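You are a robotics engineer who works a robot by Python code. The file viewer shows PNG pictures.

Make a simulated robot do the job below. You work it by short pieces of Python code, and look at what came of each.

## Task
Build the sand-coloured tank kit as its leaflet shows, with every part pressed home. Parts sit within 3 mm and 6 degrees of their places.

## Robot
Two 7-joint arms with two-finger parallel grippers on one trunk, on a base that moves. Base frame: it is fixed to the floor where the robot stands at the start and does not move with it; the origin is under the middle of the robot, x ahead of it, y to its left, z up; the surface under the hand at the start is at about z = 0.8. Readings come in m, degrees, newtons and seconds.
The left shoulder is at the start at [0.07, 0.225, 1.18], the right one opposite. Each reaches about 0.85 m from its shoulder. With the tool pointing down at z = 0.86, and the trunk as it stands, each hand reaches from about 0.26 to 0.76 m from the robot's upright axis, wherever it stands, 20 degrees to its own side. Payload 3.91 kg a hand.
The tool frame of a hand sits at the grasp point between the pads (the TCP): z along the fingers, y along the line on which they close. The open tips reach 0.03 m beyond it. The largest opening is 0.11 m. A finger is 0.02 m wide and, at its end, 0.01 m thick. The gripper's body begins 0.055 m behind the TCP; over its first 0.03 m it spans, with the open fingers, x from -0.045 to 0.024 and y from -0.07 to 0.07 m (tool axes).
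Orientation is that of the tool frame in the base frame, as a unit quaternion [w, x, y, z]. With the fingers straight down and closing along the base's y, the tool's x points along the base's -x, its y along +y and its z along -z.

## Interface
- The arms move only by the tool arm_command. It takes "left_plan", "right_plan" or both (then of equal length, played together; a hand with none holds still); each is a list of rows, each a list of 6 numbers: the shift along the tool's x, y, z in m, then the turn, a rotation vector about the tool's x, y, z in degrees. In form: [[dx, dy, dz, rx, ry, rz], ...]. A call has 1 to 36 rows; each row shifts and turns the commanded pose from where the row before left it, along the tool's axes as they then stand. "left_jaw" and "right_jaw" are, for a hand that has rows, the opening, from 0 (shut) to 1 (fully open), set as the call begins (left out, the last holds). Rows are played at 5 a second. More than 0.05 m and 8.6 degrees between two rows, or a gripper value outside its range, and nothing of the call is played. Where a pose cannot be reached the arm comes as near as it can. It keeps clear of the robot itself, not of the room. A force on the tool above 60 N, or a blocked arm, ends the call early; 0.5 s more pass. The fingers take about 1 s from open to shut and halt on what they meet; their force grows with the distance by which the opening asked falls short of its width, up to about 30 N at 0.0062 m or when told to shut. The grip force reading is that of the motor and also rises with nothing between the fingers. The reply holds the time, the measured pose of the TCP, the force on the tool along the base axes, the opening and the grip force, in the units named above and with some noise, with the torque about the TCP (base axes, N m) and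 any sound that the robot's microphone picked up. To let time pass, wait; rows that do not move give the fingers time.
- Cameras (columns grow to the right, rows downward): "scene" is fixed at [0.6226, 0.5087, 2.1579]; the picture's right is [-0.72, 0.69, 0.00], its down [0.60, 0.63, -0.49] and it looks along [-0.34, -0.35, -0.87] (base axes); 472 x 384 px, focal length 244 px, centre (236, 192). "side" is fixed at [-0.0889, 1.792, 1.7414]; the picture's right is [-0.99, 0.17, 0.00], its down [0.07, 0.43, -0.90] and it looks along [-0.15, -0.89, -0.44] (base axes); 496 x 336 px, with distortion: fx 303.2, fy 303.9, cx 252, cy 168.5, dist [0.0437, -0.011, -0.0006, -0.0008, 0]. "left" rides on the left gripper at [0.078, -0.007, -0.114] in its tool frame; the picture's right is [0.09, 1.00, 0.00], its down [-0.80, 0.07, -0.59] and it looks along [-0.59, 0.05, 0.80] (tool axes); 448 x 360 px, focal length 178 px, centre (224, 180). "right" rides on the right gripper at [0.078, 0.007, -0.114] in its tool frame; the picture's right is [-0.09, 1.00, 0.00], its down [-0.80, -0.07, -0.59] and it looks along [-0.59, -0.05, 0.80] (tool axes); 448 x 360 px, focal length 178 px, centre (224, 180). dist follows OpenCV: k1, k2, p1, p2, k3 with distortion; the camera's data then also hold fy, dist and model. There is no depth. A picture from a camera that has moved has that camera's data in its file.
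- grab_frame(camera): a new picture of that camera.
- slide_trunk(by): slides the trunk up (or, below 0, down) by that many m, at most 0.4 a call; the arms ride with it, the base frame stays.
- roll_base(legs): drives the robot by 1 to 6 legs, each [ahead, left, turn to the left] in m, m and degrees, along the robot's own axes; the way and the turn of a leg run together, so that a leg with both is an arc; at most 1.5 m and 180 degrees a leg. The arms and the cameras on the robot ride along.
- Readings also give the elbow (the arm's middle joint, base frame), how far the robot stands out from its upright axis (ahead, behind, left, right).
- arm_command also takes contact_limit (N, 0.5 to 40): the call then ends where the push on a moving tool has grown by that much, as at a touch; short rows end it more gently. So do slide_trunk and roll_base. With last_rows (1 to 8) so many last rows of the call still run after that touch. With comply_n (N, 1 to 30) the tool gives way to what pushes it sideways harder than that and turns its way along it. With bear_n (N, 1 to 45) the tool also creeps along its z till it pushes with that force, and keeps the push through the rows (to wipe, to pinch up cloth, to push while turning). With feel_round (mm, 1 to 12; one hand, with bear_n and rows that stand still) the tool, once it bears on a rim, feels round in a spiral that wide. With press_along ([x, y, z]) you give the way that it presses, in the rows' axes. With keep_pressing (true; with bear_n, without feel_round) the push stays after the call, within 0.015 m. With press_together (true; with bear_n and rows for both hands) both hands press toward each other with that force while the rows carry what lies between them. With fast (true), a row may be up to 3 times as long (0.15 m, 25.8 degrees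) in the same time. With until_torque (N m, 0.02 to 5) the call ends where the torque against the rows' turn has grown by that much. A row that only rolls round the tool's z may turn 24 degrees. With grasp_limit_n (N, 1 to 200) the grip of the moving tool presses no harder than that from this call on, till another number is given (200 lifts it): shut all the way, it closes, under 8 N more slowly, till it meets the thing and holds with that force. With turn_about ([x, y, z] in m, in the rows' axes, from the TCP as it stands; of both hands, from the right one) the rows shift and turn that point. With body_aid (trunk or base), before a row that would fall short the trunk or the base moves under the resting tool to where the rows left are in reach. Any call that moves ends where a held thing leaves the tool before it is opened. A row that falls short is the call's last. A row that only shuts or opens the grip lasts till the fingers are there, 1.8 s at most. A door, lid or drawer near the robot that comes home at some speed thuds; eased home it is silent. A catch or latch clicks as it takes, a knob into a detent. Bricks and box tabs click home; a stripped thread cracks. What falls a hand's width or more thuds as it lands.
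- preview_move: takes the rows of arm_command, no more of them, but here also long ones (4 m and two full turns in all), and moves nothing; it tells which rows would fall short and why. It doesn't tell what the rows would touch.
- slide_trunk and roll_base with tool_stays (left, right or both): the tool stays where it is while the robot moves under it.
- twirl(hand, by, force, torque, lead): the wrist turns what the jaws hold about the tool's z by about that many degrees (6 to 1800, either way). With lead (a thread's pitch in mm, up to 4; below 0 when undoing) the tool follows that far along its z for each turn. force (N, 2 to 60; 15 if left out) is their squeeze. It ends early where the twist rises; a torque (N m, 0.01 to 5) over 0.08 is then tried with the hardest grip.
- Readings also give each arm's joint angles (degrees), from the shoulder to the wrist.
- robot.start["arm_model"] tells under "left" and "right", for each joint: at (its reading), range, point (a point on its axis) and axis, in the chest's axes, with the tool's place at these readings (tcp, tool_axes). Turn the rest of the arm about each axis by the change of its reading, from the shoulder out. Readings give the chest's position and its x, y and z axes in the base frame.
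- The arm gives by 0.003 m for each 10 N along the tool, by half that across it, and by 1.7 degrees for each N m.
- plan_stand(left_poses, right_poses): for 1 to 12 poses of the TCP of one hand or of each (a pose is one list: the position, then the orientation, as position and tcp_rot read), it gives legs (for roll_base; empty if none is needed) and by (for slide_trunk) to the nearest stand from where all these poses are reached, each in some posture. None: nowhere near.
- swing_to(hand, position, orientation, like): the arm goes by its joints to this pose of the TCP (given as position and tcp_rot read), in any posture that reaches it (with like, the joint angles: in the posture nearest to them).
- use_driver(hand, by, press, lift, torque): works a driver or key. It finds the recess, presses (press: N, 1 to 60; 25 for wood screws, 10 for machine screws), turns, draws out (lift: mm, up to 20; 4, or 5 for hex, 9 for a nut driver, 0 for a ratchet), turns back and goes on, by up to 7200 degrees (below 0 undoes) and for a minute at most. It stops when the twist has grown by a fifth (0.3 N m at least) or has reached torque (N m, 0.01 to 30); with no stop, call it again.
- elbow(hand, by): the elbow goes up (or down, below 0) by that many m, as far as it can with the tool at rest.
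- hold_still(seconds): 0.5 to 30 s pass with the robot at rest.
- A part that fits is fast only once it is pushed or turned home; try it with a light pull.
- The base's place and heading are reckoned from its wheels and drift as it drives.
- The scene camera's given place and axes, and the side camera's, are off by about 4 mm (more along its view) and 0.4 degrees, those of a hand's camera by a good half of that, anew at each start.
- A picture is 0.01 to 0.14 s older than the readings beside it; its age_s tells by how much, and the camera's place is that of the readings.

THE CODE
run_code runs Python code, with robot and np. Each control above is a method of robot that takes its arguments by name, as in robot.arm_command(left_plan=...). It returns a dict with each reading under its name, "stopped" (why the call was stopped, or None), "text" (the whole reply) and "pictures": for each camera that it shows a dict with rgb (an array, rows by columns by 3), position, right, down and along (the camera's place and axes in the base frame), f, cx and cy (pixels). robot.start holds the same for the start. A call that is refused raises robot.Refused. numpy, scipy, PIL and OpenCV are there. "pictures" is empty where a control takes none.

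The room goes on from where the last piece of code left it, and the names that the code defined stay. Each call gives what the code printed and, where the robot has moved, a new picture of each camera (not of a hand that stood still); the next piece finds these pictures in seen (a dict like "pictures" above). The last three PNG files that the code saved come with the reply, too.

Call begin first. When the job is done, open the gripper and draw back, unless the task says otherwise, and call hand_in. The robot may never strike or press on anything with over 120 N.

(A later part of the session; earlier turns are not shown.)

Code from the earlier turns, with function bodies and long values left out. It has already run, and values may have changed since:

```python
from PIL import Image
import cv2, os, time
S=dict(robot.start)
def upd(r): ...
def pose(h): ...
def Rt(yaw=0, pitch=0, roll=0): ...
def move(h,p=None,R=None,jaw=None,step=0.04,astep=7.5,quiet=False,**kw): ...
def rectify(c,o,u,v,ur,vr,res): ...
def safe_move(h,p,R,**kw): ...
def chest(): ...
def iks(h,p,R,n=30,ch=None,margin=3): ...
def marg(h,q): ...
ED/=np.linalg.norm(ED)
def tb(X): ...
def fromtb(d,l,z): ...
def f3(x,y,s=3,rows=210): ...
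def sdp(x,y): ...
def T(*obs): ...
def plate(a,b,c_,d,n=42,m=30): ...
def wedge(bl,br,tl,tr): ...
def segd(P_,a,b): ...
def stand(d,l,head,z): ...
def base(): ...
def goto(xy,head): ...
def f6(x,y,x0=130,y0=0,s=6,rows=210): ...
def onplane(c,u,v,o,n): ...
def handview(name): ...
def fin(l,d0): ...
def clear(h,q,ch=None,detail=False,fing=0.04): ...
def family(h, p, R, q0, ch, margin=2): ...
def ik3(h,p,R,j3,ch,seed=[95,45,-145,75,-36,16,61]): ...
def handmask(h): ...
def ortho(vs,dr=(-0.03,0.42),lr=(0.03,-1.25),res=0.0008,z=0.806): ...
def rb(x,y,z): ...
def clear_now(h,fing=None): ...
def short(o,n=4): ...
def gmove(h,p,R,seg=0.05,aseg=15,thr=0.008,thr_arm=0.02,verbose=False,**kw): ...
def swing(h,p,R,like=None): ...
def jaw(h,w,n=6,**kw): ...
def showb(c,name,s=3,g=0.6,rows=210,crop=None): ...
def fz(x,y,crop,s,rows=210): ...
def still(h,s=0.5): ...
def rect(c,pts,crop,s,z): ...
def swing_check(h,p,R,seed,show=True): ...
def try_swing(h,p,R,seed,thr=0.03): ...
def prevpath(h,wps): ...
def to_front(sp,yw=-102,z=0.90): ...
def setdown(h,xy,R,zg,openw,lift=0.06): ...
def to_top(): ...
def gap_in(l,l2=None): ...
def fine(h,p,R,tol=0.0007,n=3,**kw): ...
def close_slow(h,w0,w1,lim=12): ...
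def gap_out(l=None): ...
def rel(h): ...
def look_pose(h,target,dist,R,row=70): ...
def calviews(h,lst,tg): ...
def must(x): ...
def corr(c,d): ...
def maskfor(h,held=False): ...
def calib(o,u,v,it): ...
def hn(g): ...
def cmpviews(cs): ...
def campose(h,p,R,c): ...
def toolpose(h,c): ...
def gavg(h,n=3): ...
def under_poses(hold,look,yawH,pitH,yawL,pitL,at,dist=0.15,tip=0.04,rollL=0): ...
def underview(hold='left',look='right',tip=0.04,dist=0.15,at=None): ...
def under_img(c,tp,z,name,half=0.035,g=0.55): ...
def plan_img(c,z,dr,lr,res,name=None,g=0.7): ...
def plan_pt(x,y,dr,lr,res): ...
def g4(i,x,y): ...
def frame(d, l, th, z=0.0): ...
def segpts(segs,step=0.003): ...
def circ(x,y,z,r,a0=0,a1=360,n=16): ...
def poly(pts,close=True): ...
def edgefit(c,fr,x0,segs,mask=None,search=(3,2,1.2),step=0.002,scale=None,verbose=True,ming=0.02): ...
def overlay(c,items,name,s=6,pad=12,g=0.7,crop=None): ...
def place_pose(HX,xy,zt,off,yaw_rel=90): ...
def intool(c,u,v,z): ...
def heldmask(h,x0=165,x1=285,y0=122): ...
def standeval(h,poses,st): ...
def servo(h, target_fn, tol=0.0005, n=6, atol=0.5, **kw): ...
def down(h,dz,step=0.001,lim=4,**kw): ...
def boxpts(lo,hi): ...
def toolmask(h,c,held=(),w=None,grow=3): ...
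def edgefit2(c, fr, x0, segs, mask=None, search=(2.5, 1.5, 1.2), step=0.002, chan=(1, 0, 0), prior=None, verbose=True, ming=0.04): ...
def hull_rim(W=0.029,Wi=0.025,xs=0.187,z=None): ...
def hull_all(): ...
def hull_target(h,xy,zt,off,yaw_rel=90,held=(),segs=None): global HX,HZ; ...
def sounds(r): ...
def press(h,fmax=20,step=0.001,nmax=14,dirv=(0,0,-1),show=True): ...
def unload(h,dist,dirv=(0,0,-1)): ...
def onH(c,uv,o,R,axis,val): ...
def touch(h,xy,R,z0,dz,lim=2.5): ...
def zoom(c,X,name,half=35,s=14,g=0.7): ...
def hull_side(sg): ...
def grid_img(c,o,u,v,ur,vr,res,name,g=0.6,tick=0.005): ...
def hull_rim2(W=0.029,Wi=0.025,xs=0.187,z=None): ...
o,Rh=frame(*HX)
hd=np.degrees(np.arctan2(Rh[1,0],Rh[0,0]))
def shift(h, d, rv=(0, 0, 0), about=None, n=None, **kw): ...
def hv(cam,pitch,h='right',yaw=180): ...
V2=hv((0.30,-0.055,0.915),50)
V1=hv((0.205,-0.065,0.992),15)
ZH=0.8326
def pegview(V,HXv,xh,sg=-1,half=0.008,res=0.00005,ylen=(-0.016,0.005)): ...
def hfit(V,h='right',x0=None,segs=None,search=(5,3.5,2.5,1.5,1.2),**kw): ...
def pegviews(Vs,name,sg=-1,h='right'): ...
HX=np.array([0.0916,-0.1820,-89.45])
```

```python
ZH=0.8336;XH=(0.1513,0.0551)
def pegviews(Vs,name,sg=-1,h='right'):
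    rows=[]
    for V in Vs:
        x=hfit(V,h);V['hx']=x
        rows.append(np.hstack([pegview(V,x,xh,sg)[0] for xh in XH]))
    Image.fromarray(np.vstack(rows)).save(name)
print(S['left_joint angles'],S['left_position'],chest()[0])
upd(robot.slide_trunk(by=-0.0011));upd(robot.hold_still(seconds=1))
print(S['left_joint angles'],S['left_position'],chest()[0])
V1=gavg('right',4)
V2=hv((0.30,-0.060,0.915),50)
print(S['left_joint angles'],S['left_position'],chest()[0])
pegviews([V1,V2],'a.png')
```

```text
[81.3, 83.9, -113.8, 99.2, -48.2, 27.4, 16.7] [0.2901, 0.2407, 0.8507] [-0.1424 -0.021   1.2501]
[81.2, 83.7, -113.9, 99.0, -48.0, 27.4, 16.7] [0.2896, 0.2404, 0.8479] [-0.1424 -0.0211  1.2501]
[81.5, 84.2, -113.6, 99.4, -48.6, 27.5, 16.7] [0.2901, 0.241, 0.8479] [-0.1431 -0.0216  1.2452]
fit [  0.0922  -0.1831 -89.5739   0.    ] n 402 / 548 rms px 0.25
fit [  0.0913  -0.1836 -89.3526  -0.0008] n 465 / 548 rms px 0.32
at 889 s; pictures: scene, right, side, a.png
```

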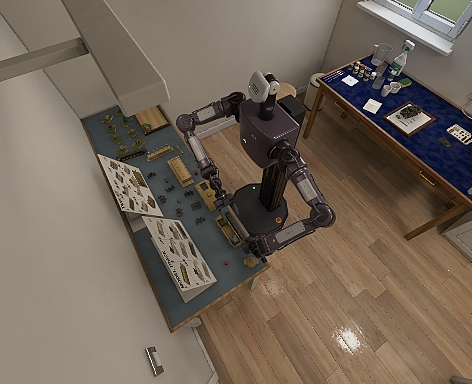

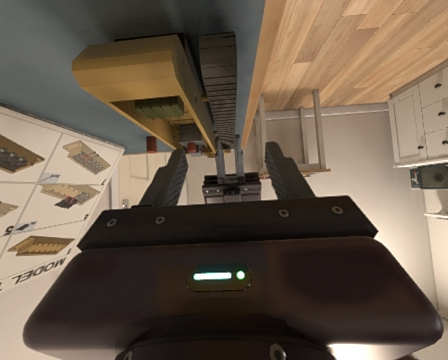

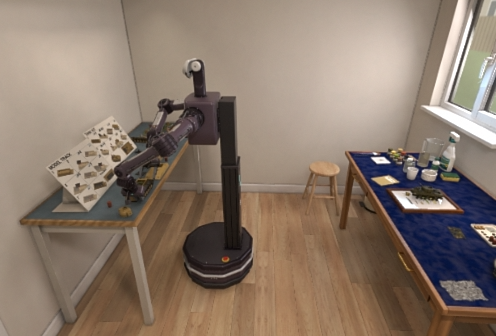

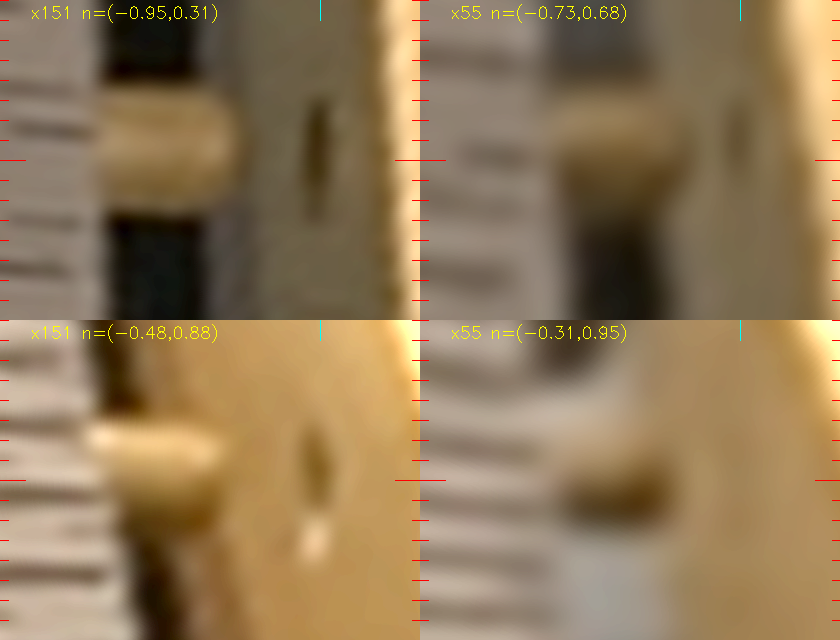

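```python
xr=np.mean([V1['hx'],V2['hx']],0);print(xr)
oR,RR=frame(*xr[:3])
RC=Rt(np.degrees(np.arctan2(RR[1,0],RR[0,0]))+180,18)
def ctcp(x,y,z): return oR+RR@[x,y,z]-RC[:,2]*0.03
must(safe_move('right',ctcp(0.125,-0.0478,0.885),RC,jaw=0.056/0.11,quiet=True,step=0.02))
must(safe_move('right',ctcp(0.105,-0.0478,0.825)-RC[:,2]*0.035,RC,quiet=True,step=0.01))
upd(robot.hold_still(seconds=0.5));V=gavg('right',4);x=hfit(V);oo,R_=frame(*x);p1,R1=V['tool']
print('tip in hull',R_.T@(p1+R1[:,2]*0.03-oo), chest()[0], S['left_position'])
showb(V,'a.png');pegviews([V],'b.png')
```

```text
[  0.0918  -0.1834 -89.4633  -0.0004]
fit [  0.0912  -0.1819 -89.426   -0.001 ] n 393 / 548 rms px 0.24
tip in hull [ 0.1148 -0.0485  0.8575] [-0.1428 -0.0205  1.2527] [0.2902, 0.2411, 0.8479]
fit [  0.0912  -0.1819 -89.426   -0.001 ] n 393 / 548 rms px 0.24
at 892 s; pictures: scene, right, side, a.png, b.png
```

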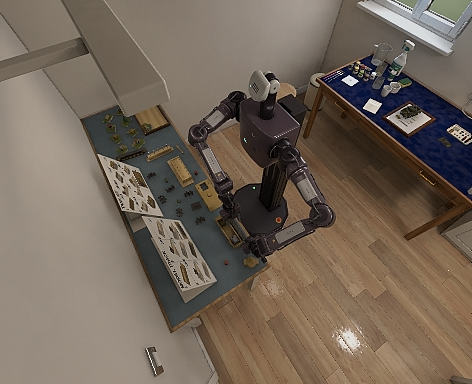

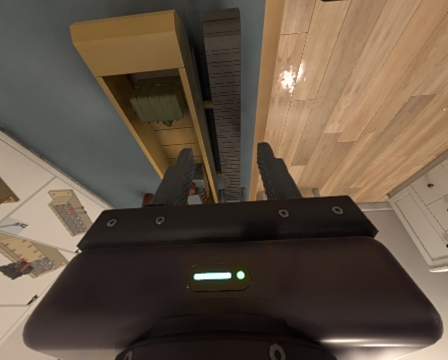

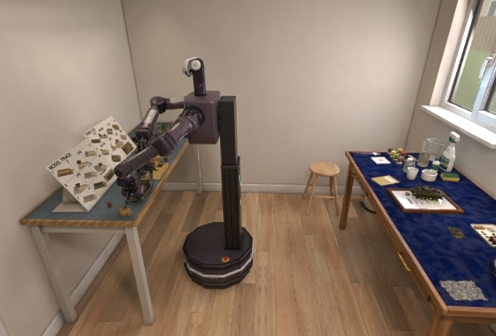

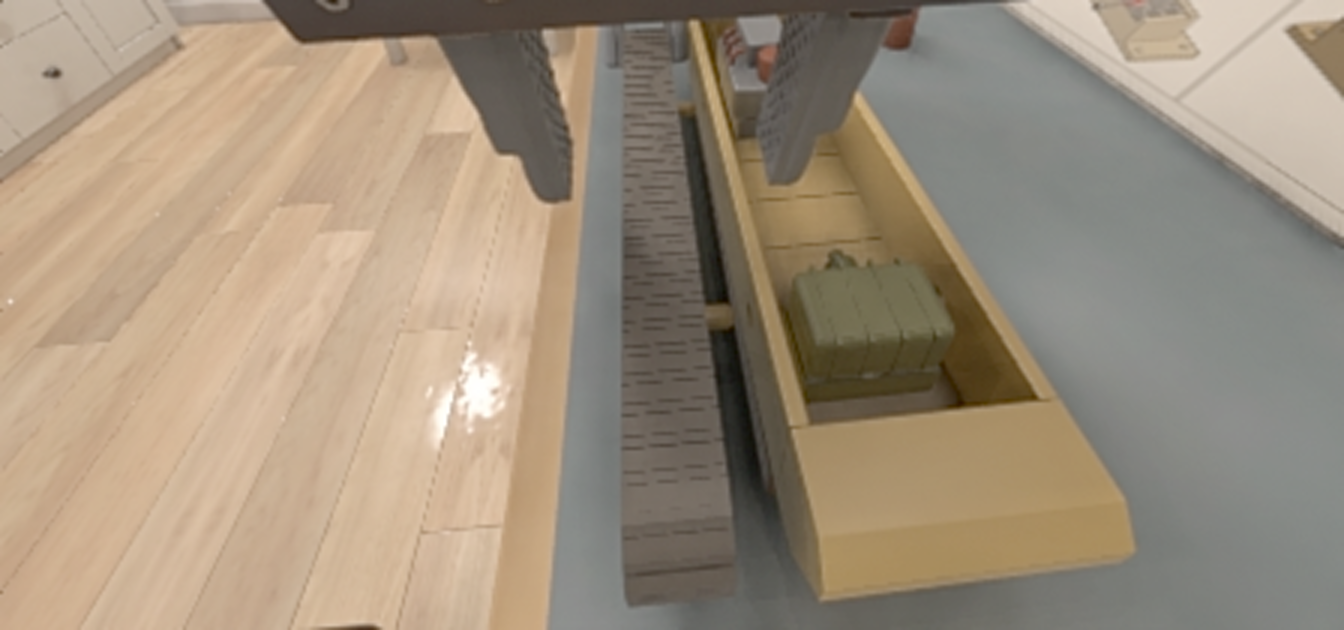

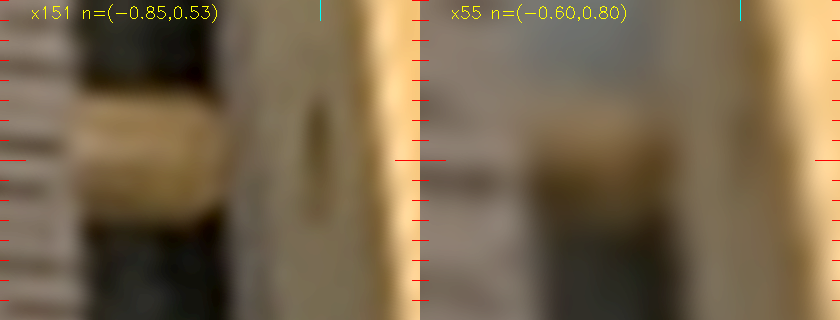

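```python
r=move('right',ctcp(0.105,-0.0478,0.8255),RC,quiet=True,step=0.004,contact_limit=3)
upd(robot.hold_still(seconds=0.5));V=gavg('right',4);x=hfit(V);oo,R_=frame(*x);p1,R1=V['tool']
print('tip in hull',R_.T@(p1+R1[:,2]*0.03-oo), S['left_position'])
pegviews([V],'b.png')
def cstrip(V,box=(150,20,270,200),s=3): 
    x0,y0,x1,y1=box;im=(255*(V['rgb'][y0:y1,x0:x1][::-1,::-1]/255.)**0.55).astype(np.uint8);return cv2.resize(im,None,fx=s,fy=s,interpolation=cv2.INTER_CUBIC)
ims=[cstrip(V)]
for w in (0.046,0.0425,0.039):
    r=upd(robot.arm_command(right_plan=[[0]*6]*6,right_jaw=w/0.11,grasp_limit_n=6))
    print(w,r['right_grip_width'],r['right_grip_force'],r['right_force'],r['left_force'],r['left_moment'],sounds(r))
    V=gavg('right',3);ims.append(cstrip(V))
Image.fromarray(np.hstack(ims)).save('a.png');pegviews([V],'c.png')
```

```text
fit [  0.091   -0.1817 -89.3771  -0.001 ] n 268 / 548 rms px 0.21
tip in hull [ 0.1076 -0.0488  0.825 ] [0.2902, 0.2411, 0.8479]
fit [  0.091   -0.1817 -89.3771  -0.001 ] n 268 / 548 rms px 0.21
0.046 0.0462 0.0 [-0.7, -0.6, 0.4] [-0.6, 0.3, -1.0] [0.09, -0.02, 0.0] []
0.0425 0.0432 0.1 [-0.8, -0.6, -0.1] [-0.5, 0.7, -0.1] [0.05, 0.0, -0.01] []
0.039 0.0401 0.1 [-0.6, 0.5, 0.8] [-0.1, -0.5, 0.1] [0.08, -0.01, 0.04] []
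fit [  0.0907  -0.1832 -91.1367   0.0006] n 270 / 548 rms px 0.24
at 902 s; pictures: scene, right, side, b.png, a.png, c.png
```

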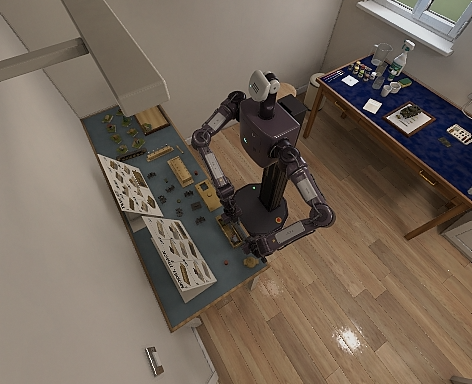

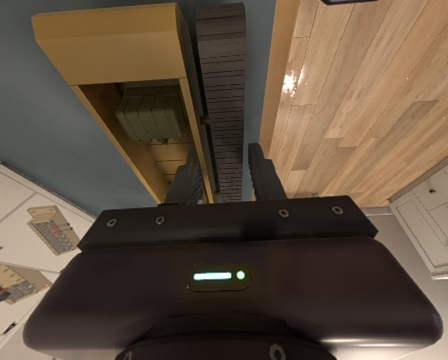

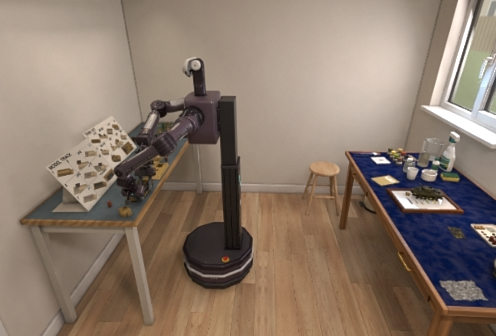

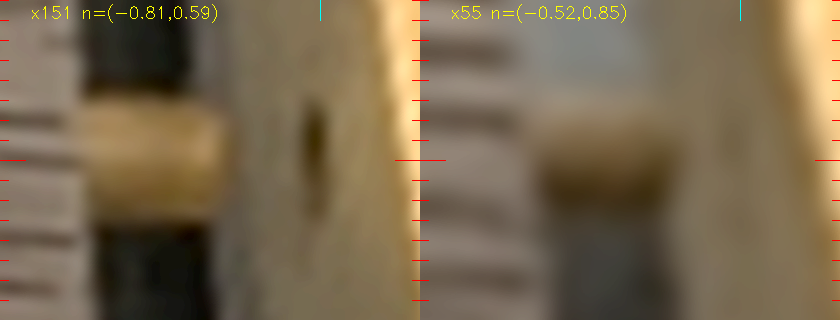

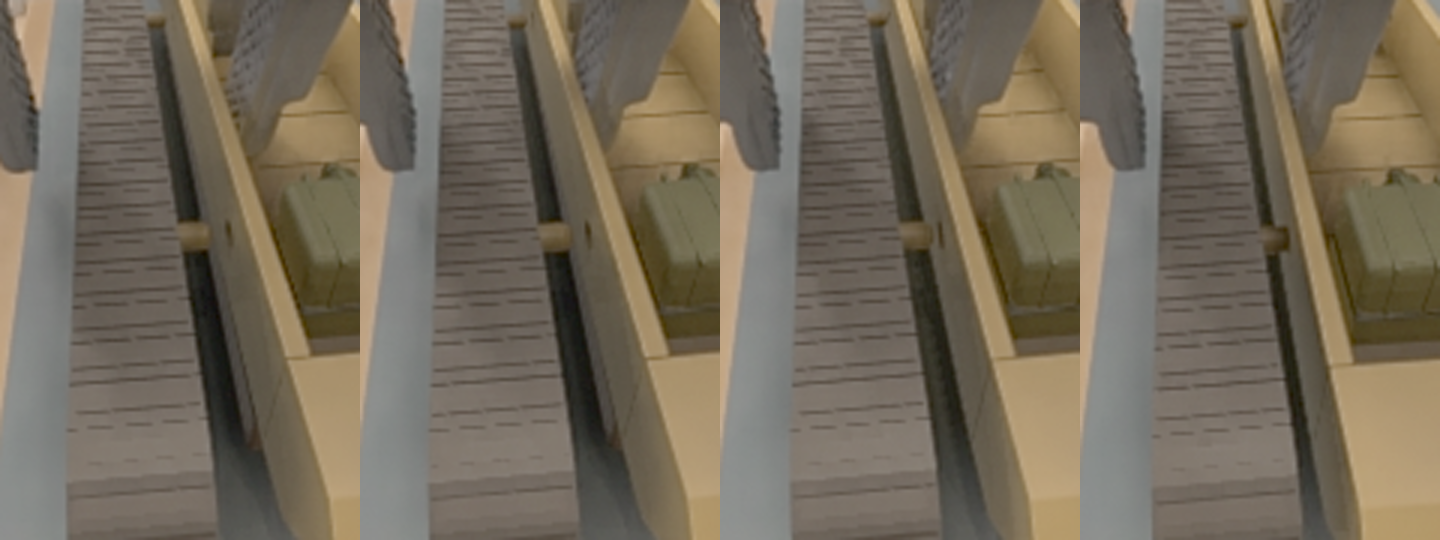

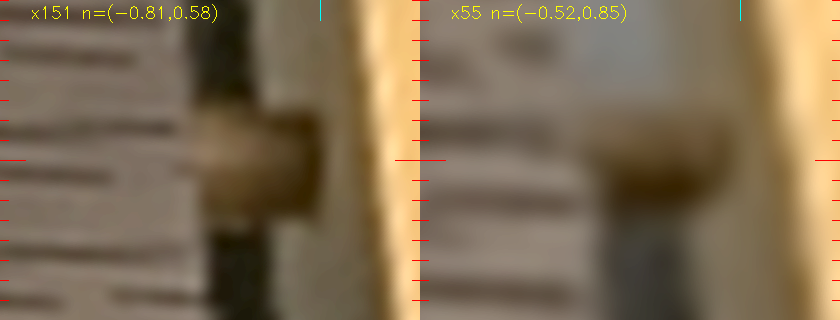

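```python
ims=[]
for w in (0.0355,0.032):
    r=upd(robot.arm_command(right_plan=[[0]*6]*6,right_jaw=w/0.11,grasp_limit_n=6))
    print(w,r['right_grip_width'],r['right_grip_force'],r['right_force'],r['left_force'],r['left_moment'],sounds(r))
    V=gavg('right',3);ims.append(cstrip(V))
Image.fromarray(np.hstack(ims)).save('a.png')
x=hfit(V,x0=[0.0907,-0.183,-92.3,0]);HX=x[:3];pegviews([V],'c.png')
showb(gavg('left'),'b.png')
```

```text
0.0355 0.0363 0.4 [0.4, -0.2, -1.2] [0.4, -0.7, -0.9] [0.05, 0.02, -0.03] []
0.032 0.0349 0.0 [-0.2, 0.1, -0.5] [0.0, 1.1, -1.4] [0.07, 0.02, -0.04] []
fit [  0.0898  -0.1841 -93.1142  -0.0001] n 327 / 548 rms px 0.35
fit [  0.0899  -0.1838 -93.1365  -0.0002] n 285 / 548 rms px 0.23
at 905 s; pictures: scene, right, side, a.png, c.png, b.png
```

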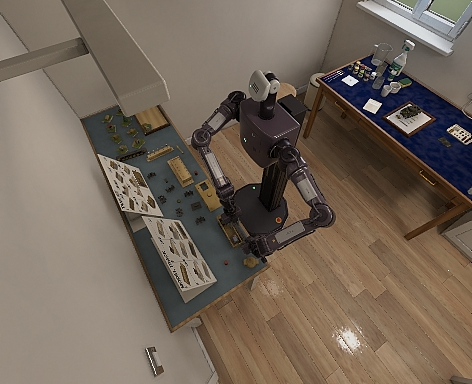

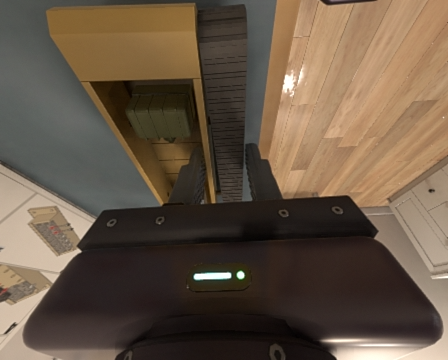

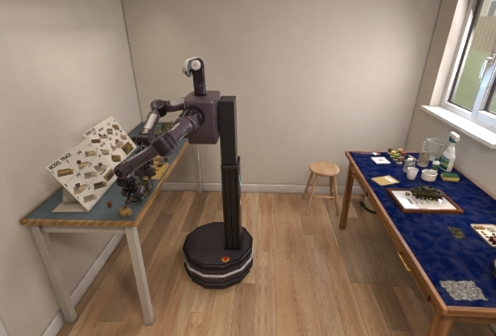

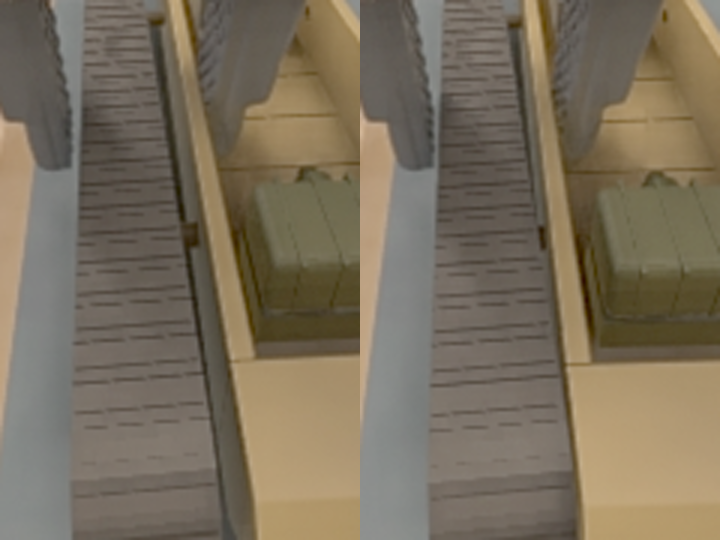

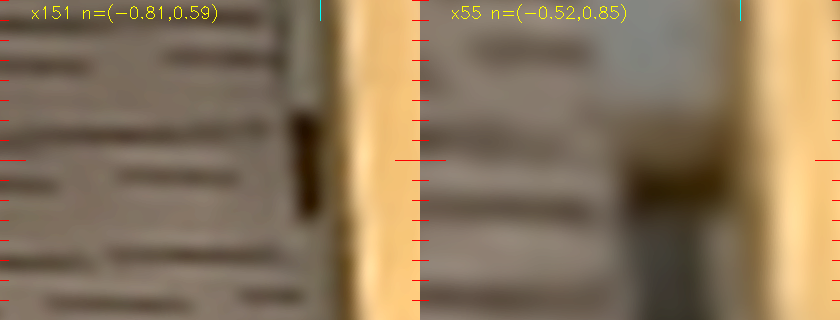

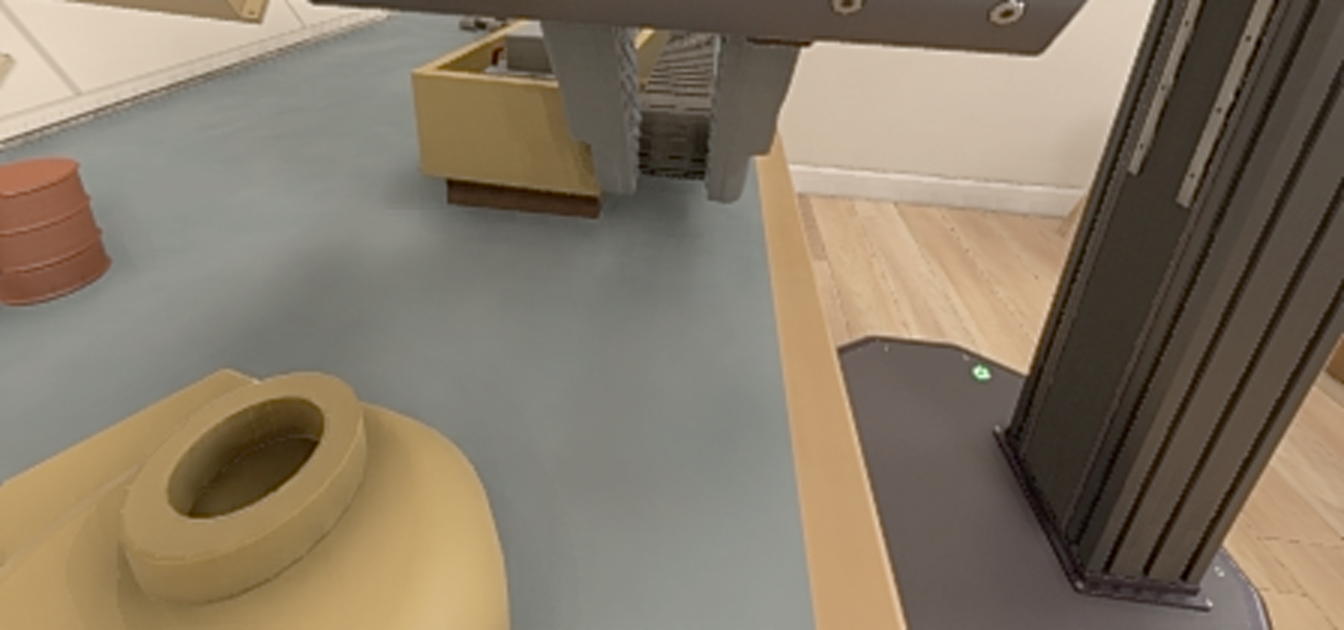

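```python
r=upd(robot.arm_command(right_plan=[[0]*6]*12,right_jaw=0,grasp_limit_n=5))
print(r['right_grip_width'],r['right_grip_force'],r['right_force'],r['left_force'],r['left_moment'],sounds(r))
ims=[cstrip(gavg('right',3))]
r=upd(robot.arm_command(left_plan=[[0]*6]*6,left_jaw=0.0228/0.11))
print(r['left_grip_width'],r['right_grip_width'],r['right_grip_force'],r['right_force'],r['left_force'],r['left_moment'],sounds(r))
V=gavg('right',3);ims.append(cstrip(V))
Image.fromarray(np.hstack(ims)).save('a.png');pegviews([V],'c.png')
showb(gavg('left'),'b.png')
```

```text
0.0301 4.5 [2.2, 0.3, 0.1] [-1.6, -1.0, -0.8] [0.03, 0.05, -0.04] []
0.023 0.031 4.8 [1.2, -1.3, 0.1] [-1.2, 0.9, -0.3] [0.02, 0.02, -0.05] []
fit [  0.0921  -0.1848 -94.0224  -0.0001] n 263 / 548 rms px 0.21
at 916 s; pictures: scene, right, side, a.png, c.png, b.png
```

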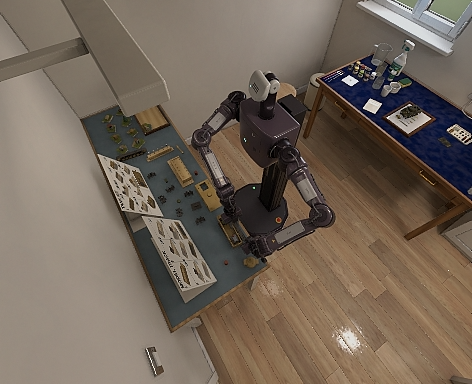

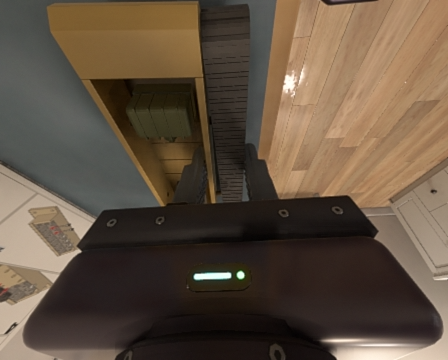

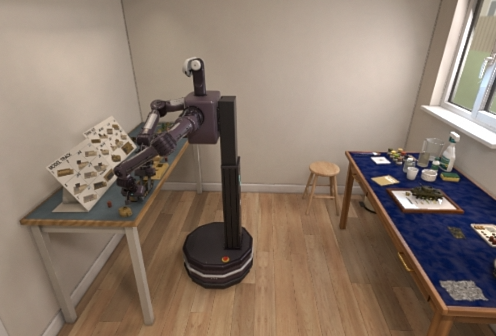

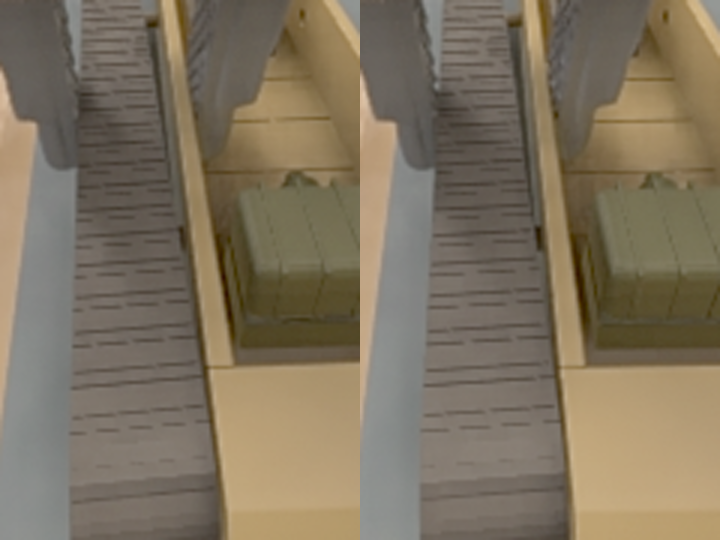

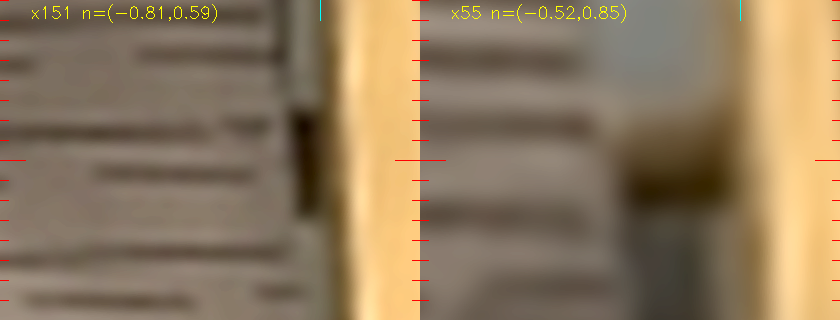

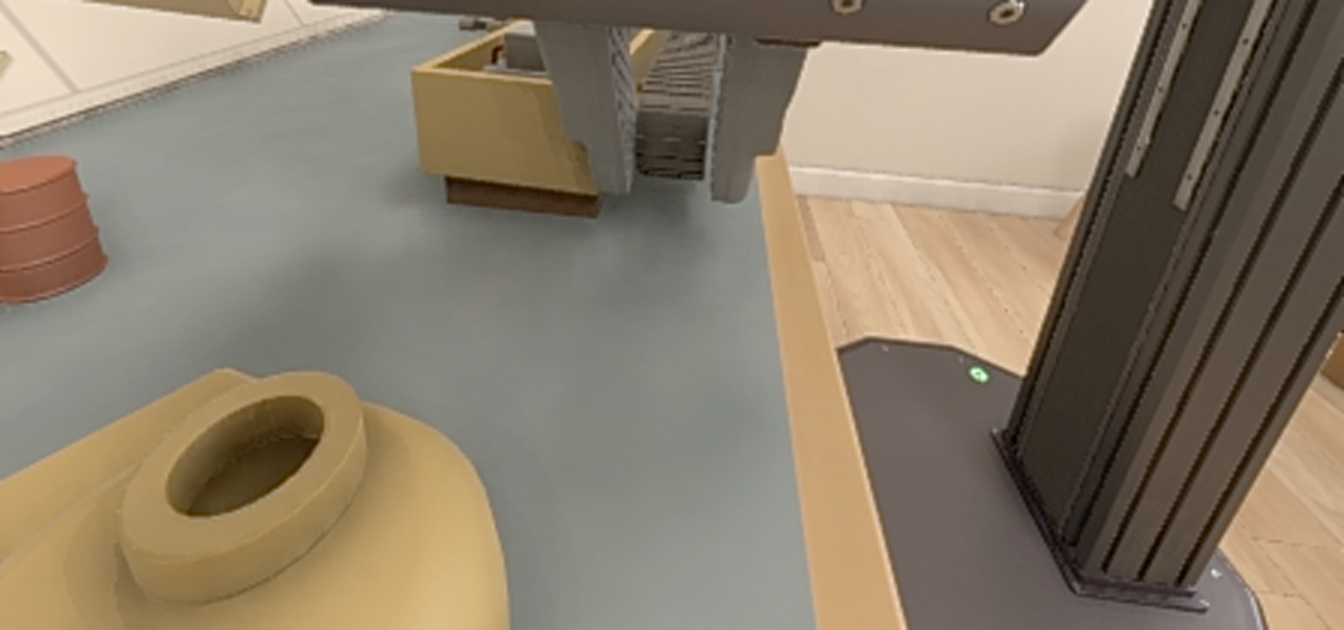

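```python
r=shift('left',-Rh[:,0]*0.020,step=0.001,contact_limit=8)
print(r['stopped'],r['right_grip_width'],r['right_grip_force'],r['right_force'],r['left_force'],sounds(r))
r=upd(robot.hold_still(seconds=1.5));print(r['right_grip_width'],r['right_grip_force'],r['right_force'],r['left_force'],sounds(r))
V=gavg('right',3);showb(V,'a.png');showb(gavg('left'),'b.png')
```

```text
None 0.0263 2.6 [-0.3, -0.3, -0.1] [-0.5, -1.0, 0.5] ['heard: snap']
0.0263 3.4 [1.0, -0.1, 0.2] [0.6, 0.6, 0.5] []
at 925 s; pictures: scene, right, left, side, a.png, b.png
```

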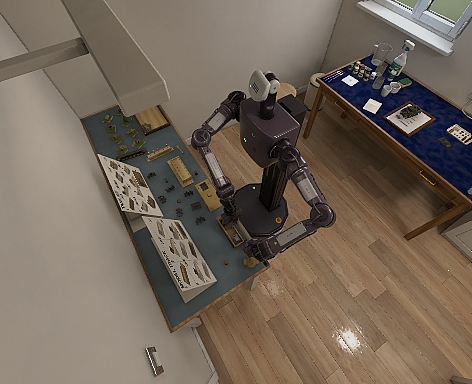

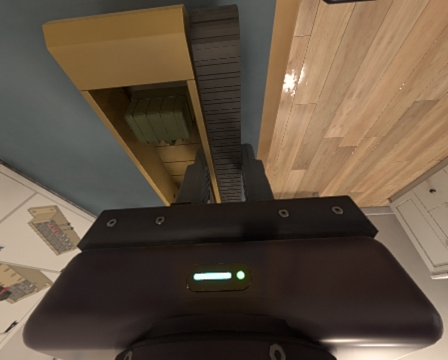

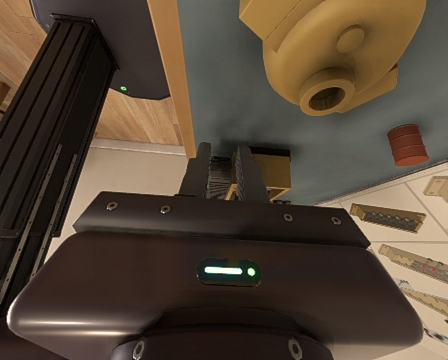

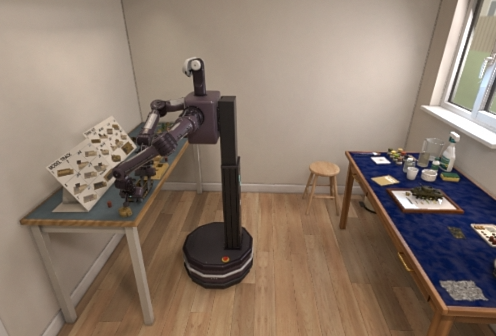

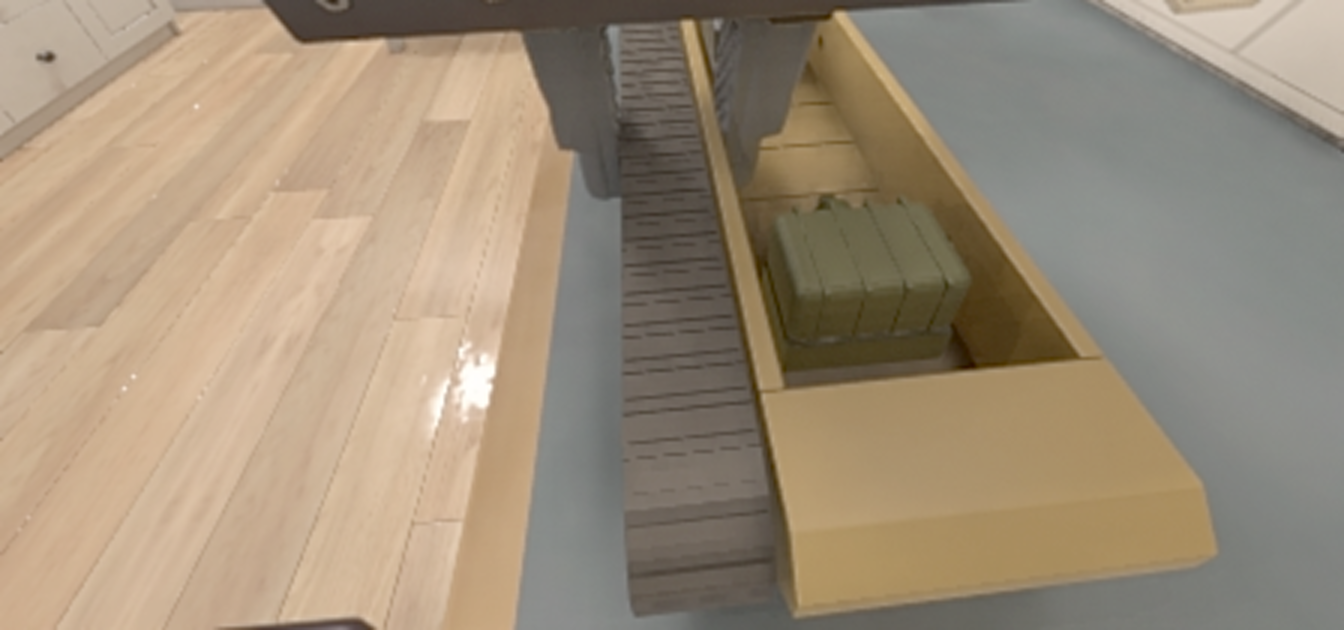

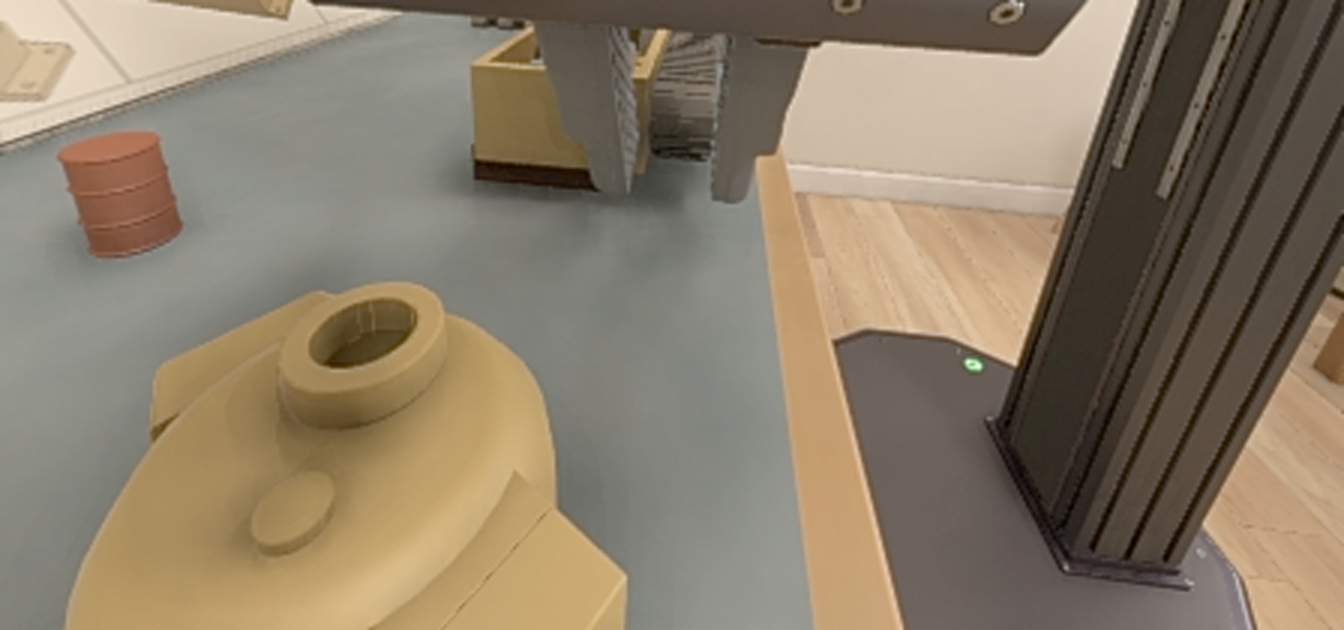

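```python
LOG=[]
_upd0=upd
def upd(r):
    for l in r['text'].split('\n'):
        if 'heard' in l: print('   ** ',l,'t',r.get('time_s'));LOG.append((r.get('time_s'),l))
    return _upd0(r)
pl,Rl=pose('left');must(safe_move('left',pl+[0,0,0.06],Rl,quiet=True,step=0.02))
r=upd(robot.arm_command(right_plan=[[0]*6]*8,right_jaw=0,grasp_limit_n=200));print(r['right_grip_width'],r['right_grip_force'],r['right_force'])
V=gavg('right',3);x=hfit(V,x0=[0.083,-0.1835,-89.5,0]);overlay(V,[(frame(*x),hull_all(),(255,0,0))],'a.png',None)
showb(gavg('left'),'b.png')
```

```text
0.0253 28.8 [0.2, -0.2, -0.9]
fit [  0.0812  -0.1835 -89.2298  -0.0006] n 247 / 548 rms px 0.14
at 932 s; pictures: scene, left, side, a.png, b.png
```

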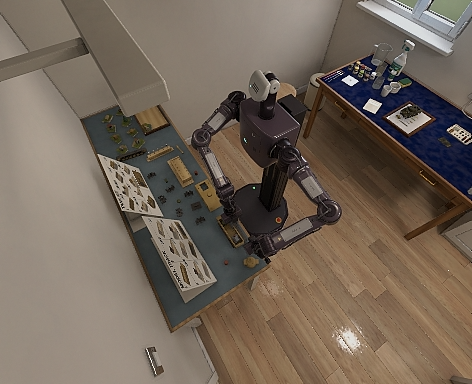

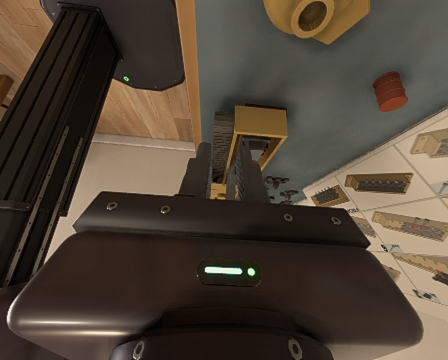

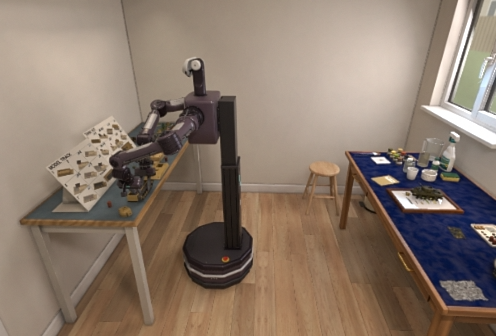

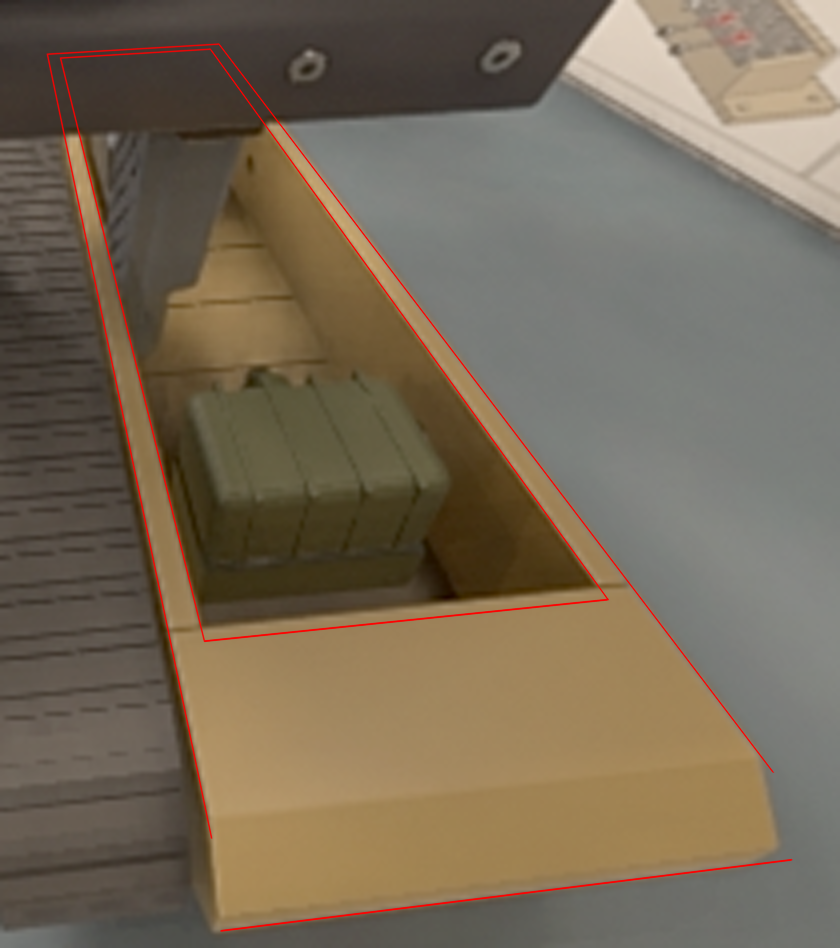

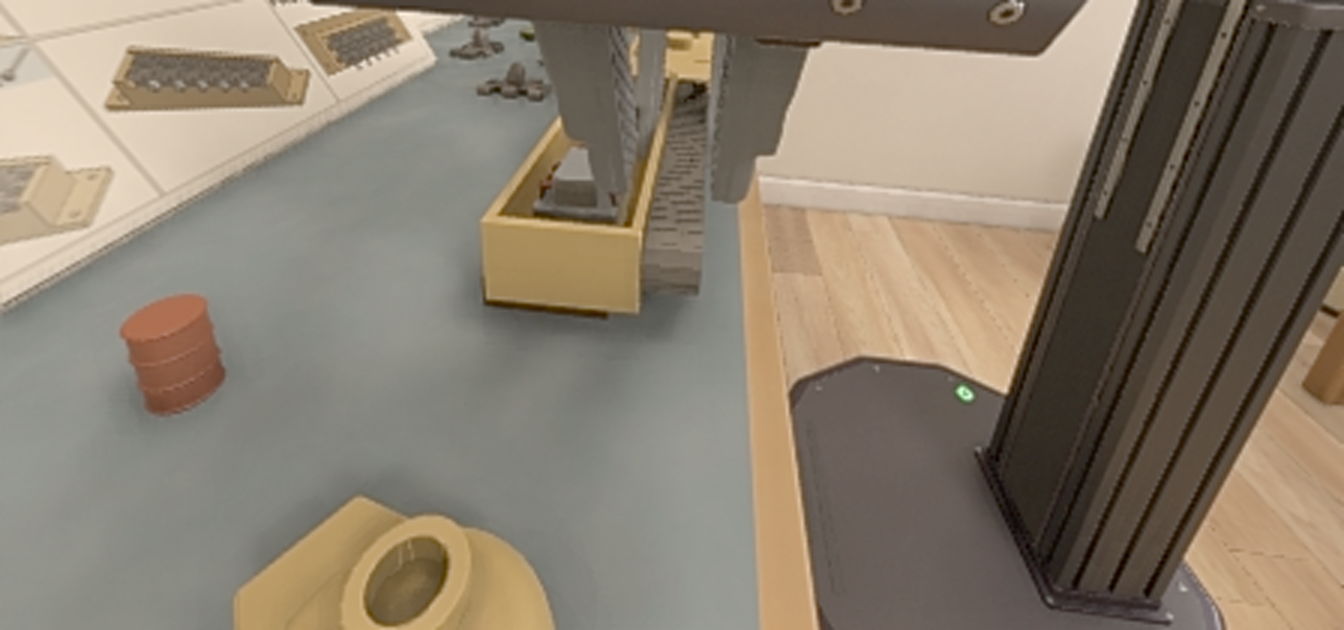

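```python
r=shift('right',ED*0.0095,step=0.001,contact_limit=6);still('right',1)
r=upd(robot.arm_command(right_plan=[[0]*6]*6,right_jaw=0.036/0.11))
pr_,Rr_=pose('right');move('right',pr_-Rr_[:,2]*0.05,Rr_,step=0.01,quiet=True)
HX=np.array([0.0907,-0.1835,-89.3]);o,Rh=frame(*HX);hd=np.degrees(np.arctan2(Rh[1,0],Rh[0,0]))
jaw('right',0.09,2)
V2=hv((0.33,0.0,0.915),55);x=hfit(V2);showb(V2,'a.png');overlay(V2,[(frame(*x),hull_all(),(255,0,0))],'b.png',None,pad=40)
```

```text
still right [ 0.0543 -0.2999  0.8538] F [0.0, 0.0, -0.4] M [-0.01, -0.02, -0.01] w 0.0253
right t 941.3 p [0.2733, 0.0968, 0.903] F [-0.3, -0.4, -0.2] M [0.0, -0.02, 0.02] w 0.0897 gf 0.0 j [91.5, -12.0, -110.6, 79.8, -51.9, 4.1, 92.7] | stopped: None
   >> right joints allow a turn about the tool's z of: [100.0, -80.0]
fit [  0.0883  -0.1822 -88.8786  -0.0003] n 493 / 548 rms px 0.26
at 943 s; pictures: scene, right, side, a.png, b.png
```

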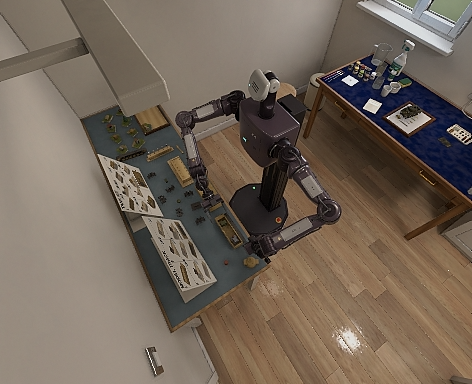

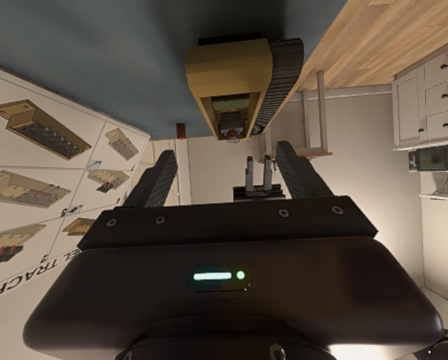

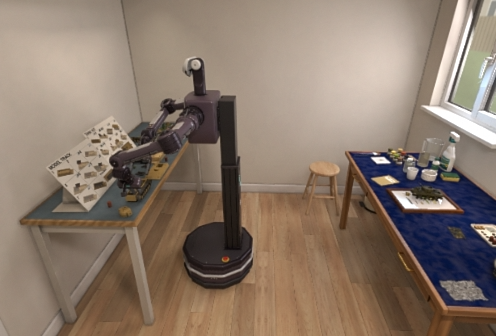

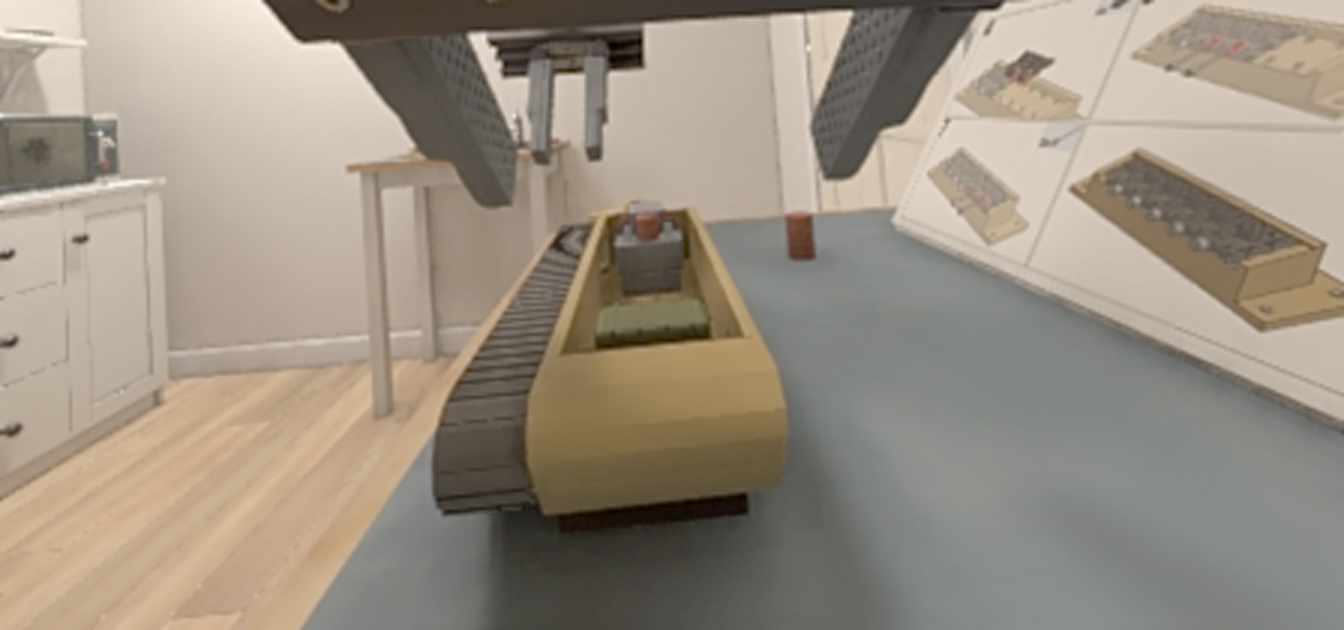

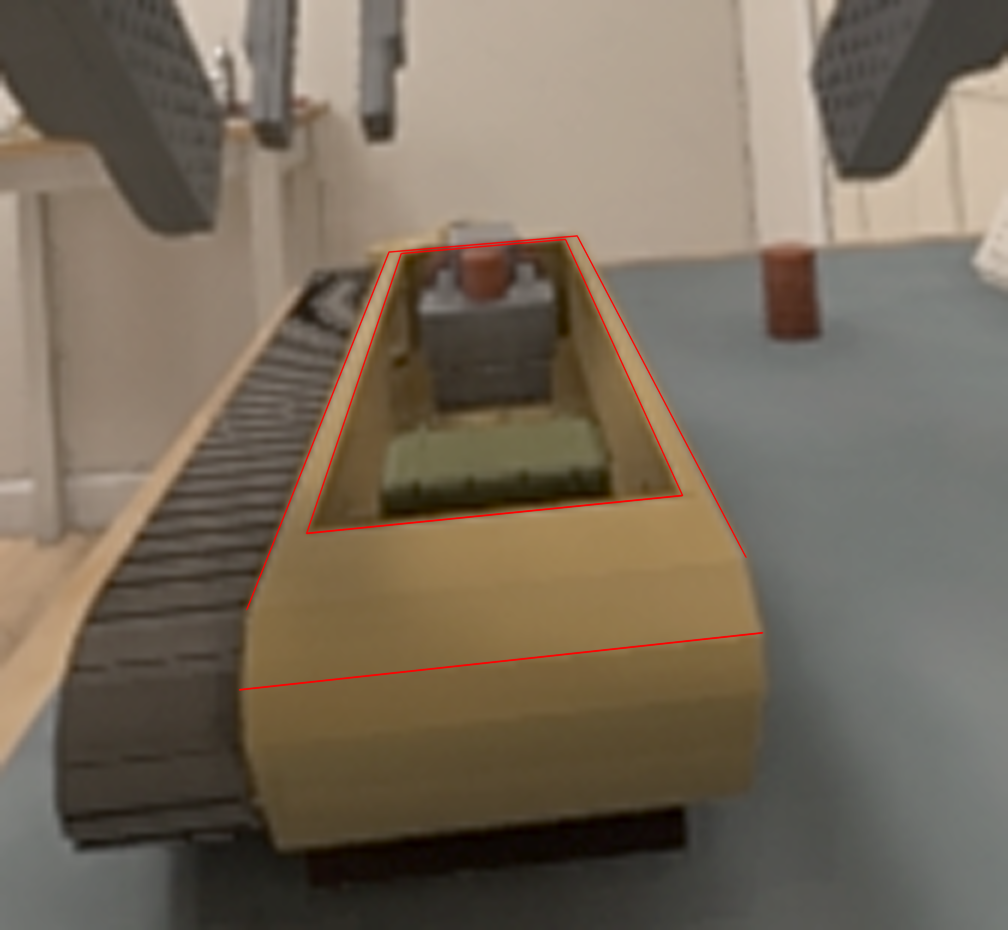

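```python
HX=x[:3];o,Rh=frame(*HX);hd=np.degrees(np.arctan2(Rh[1,0],Rh[0,0]))
R=Rt(hd+90,0);p=o+Rh@[0.044,0,0.878]
print(prevpath('left',[(p+[0,0,0.04],R),(p,R)])[:300])
must(safe_move('left',p+[0,0,0.035],R,jaw=0.052/0.11,quiet=True))
upd(robot.hold_still(seconds=0.5))
c=gavg('left');x=hfit(c,'left',x0=[*HX,0.001]);oo,R_=frame(*x);print(R_.T@(c['tool'][0]-oo));showb(c,'a.png')
f=grid_img(c,oo+[0,0,0.857],R_[:,0],R_[:,1],(-0.01,0.1),(-0.04,0.04),0.00012,'b.png')
```

```text
every row is in reach
fit [  0.0888  -0.1812 -89.3066   0.002 ] n 474 / 548 rms px 0.18
[ 0.0451 -0.0016  0.9122]
at 947 s; pictures: scene, left, side, a.png, b.png
```

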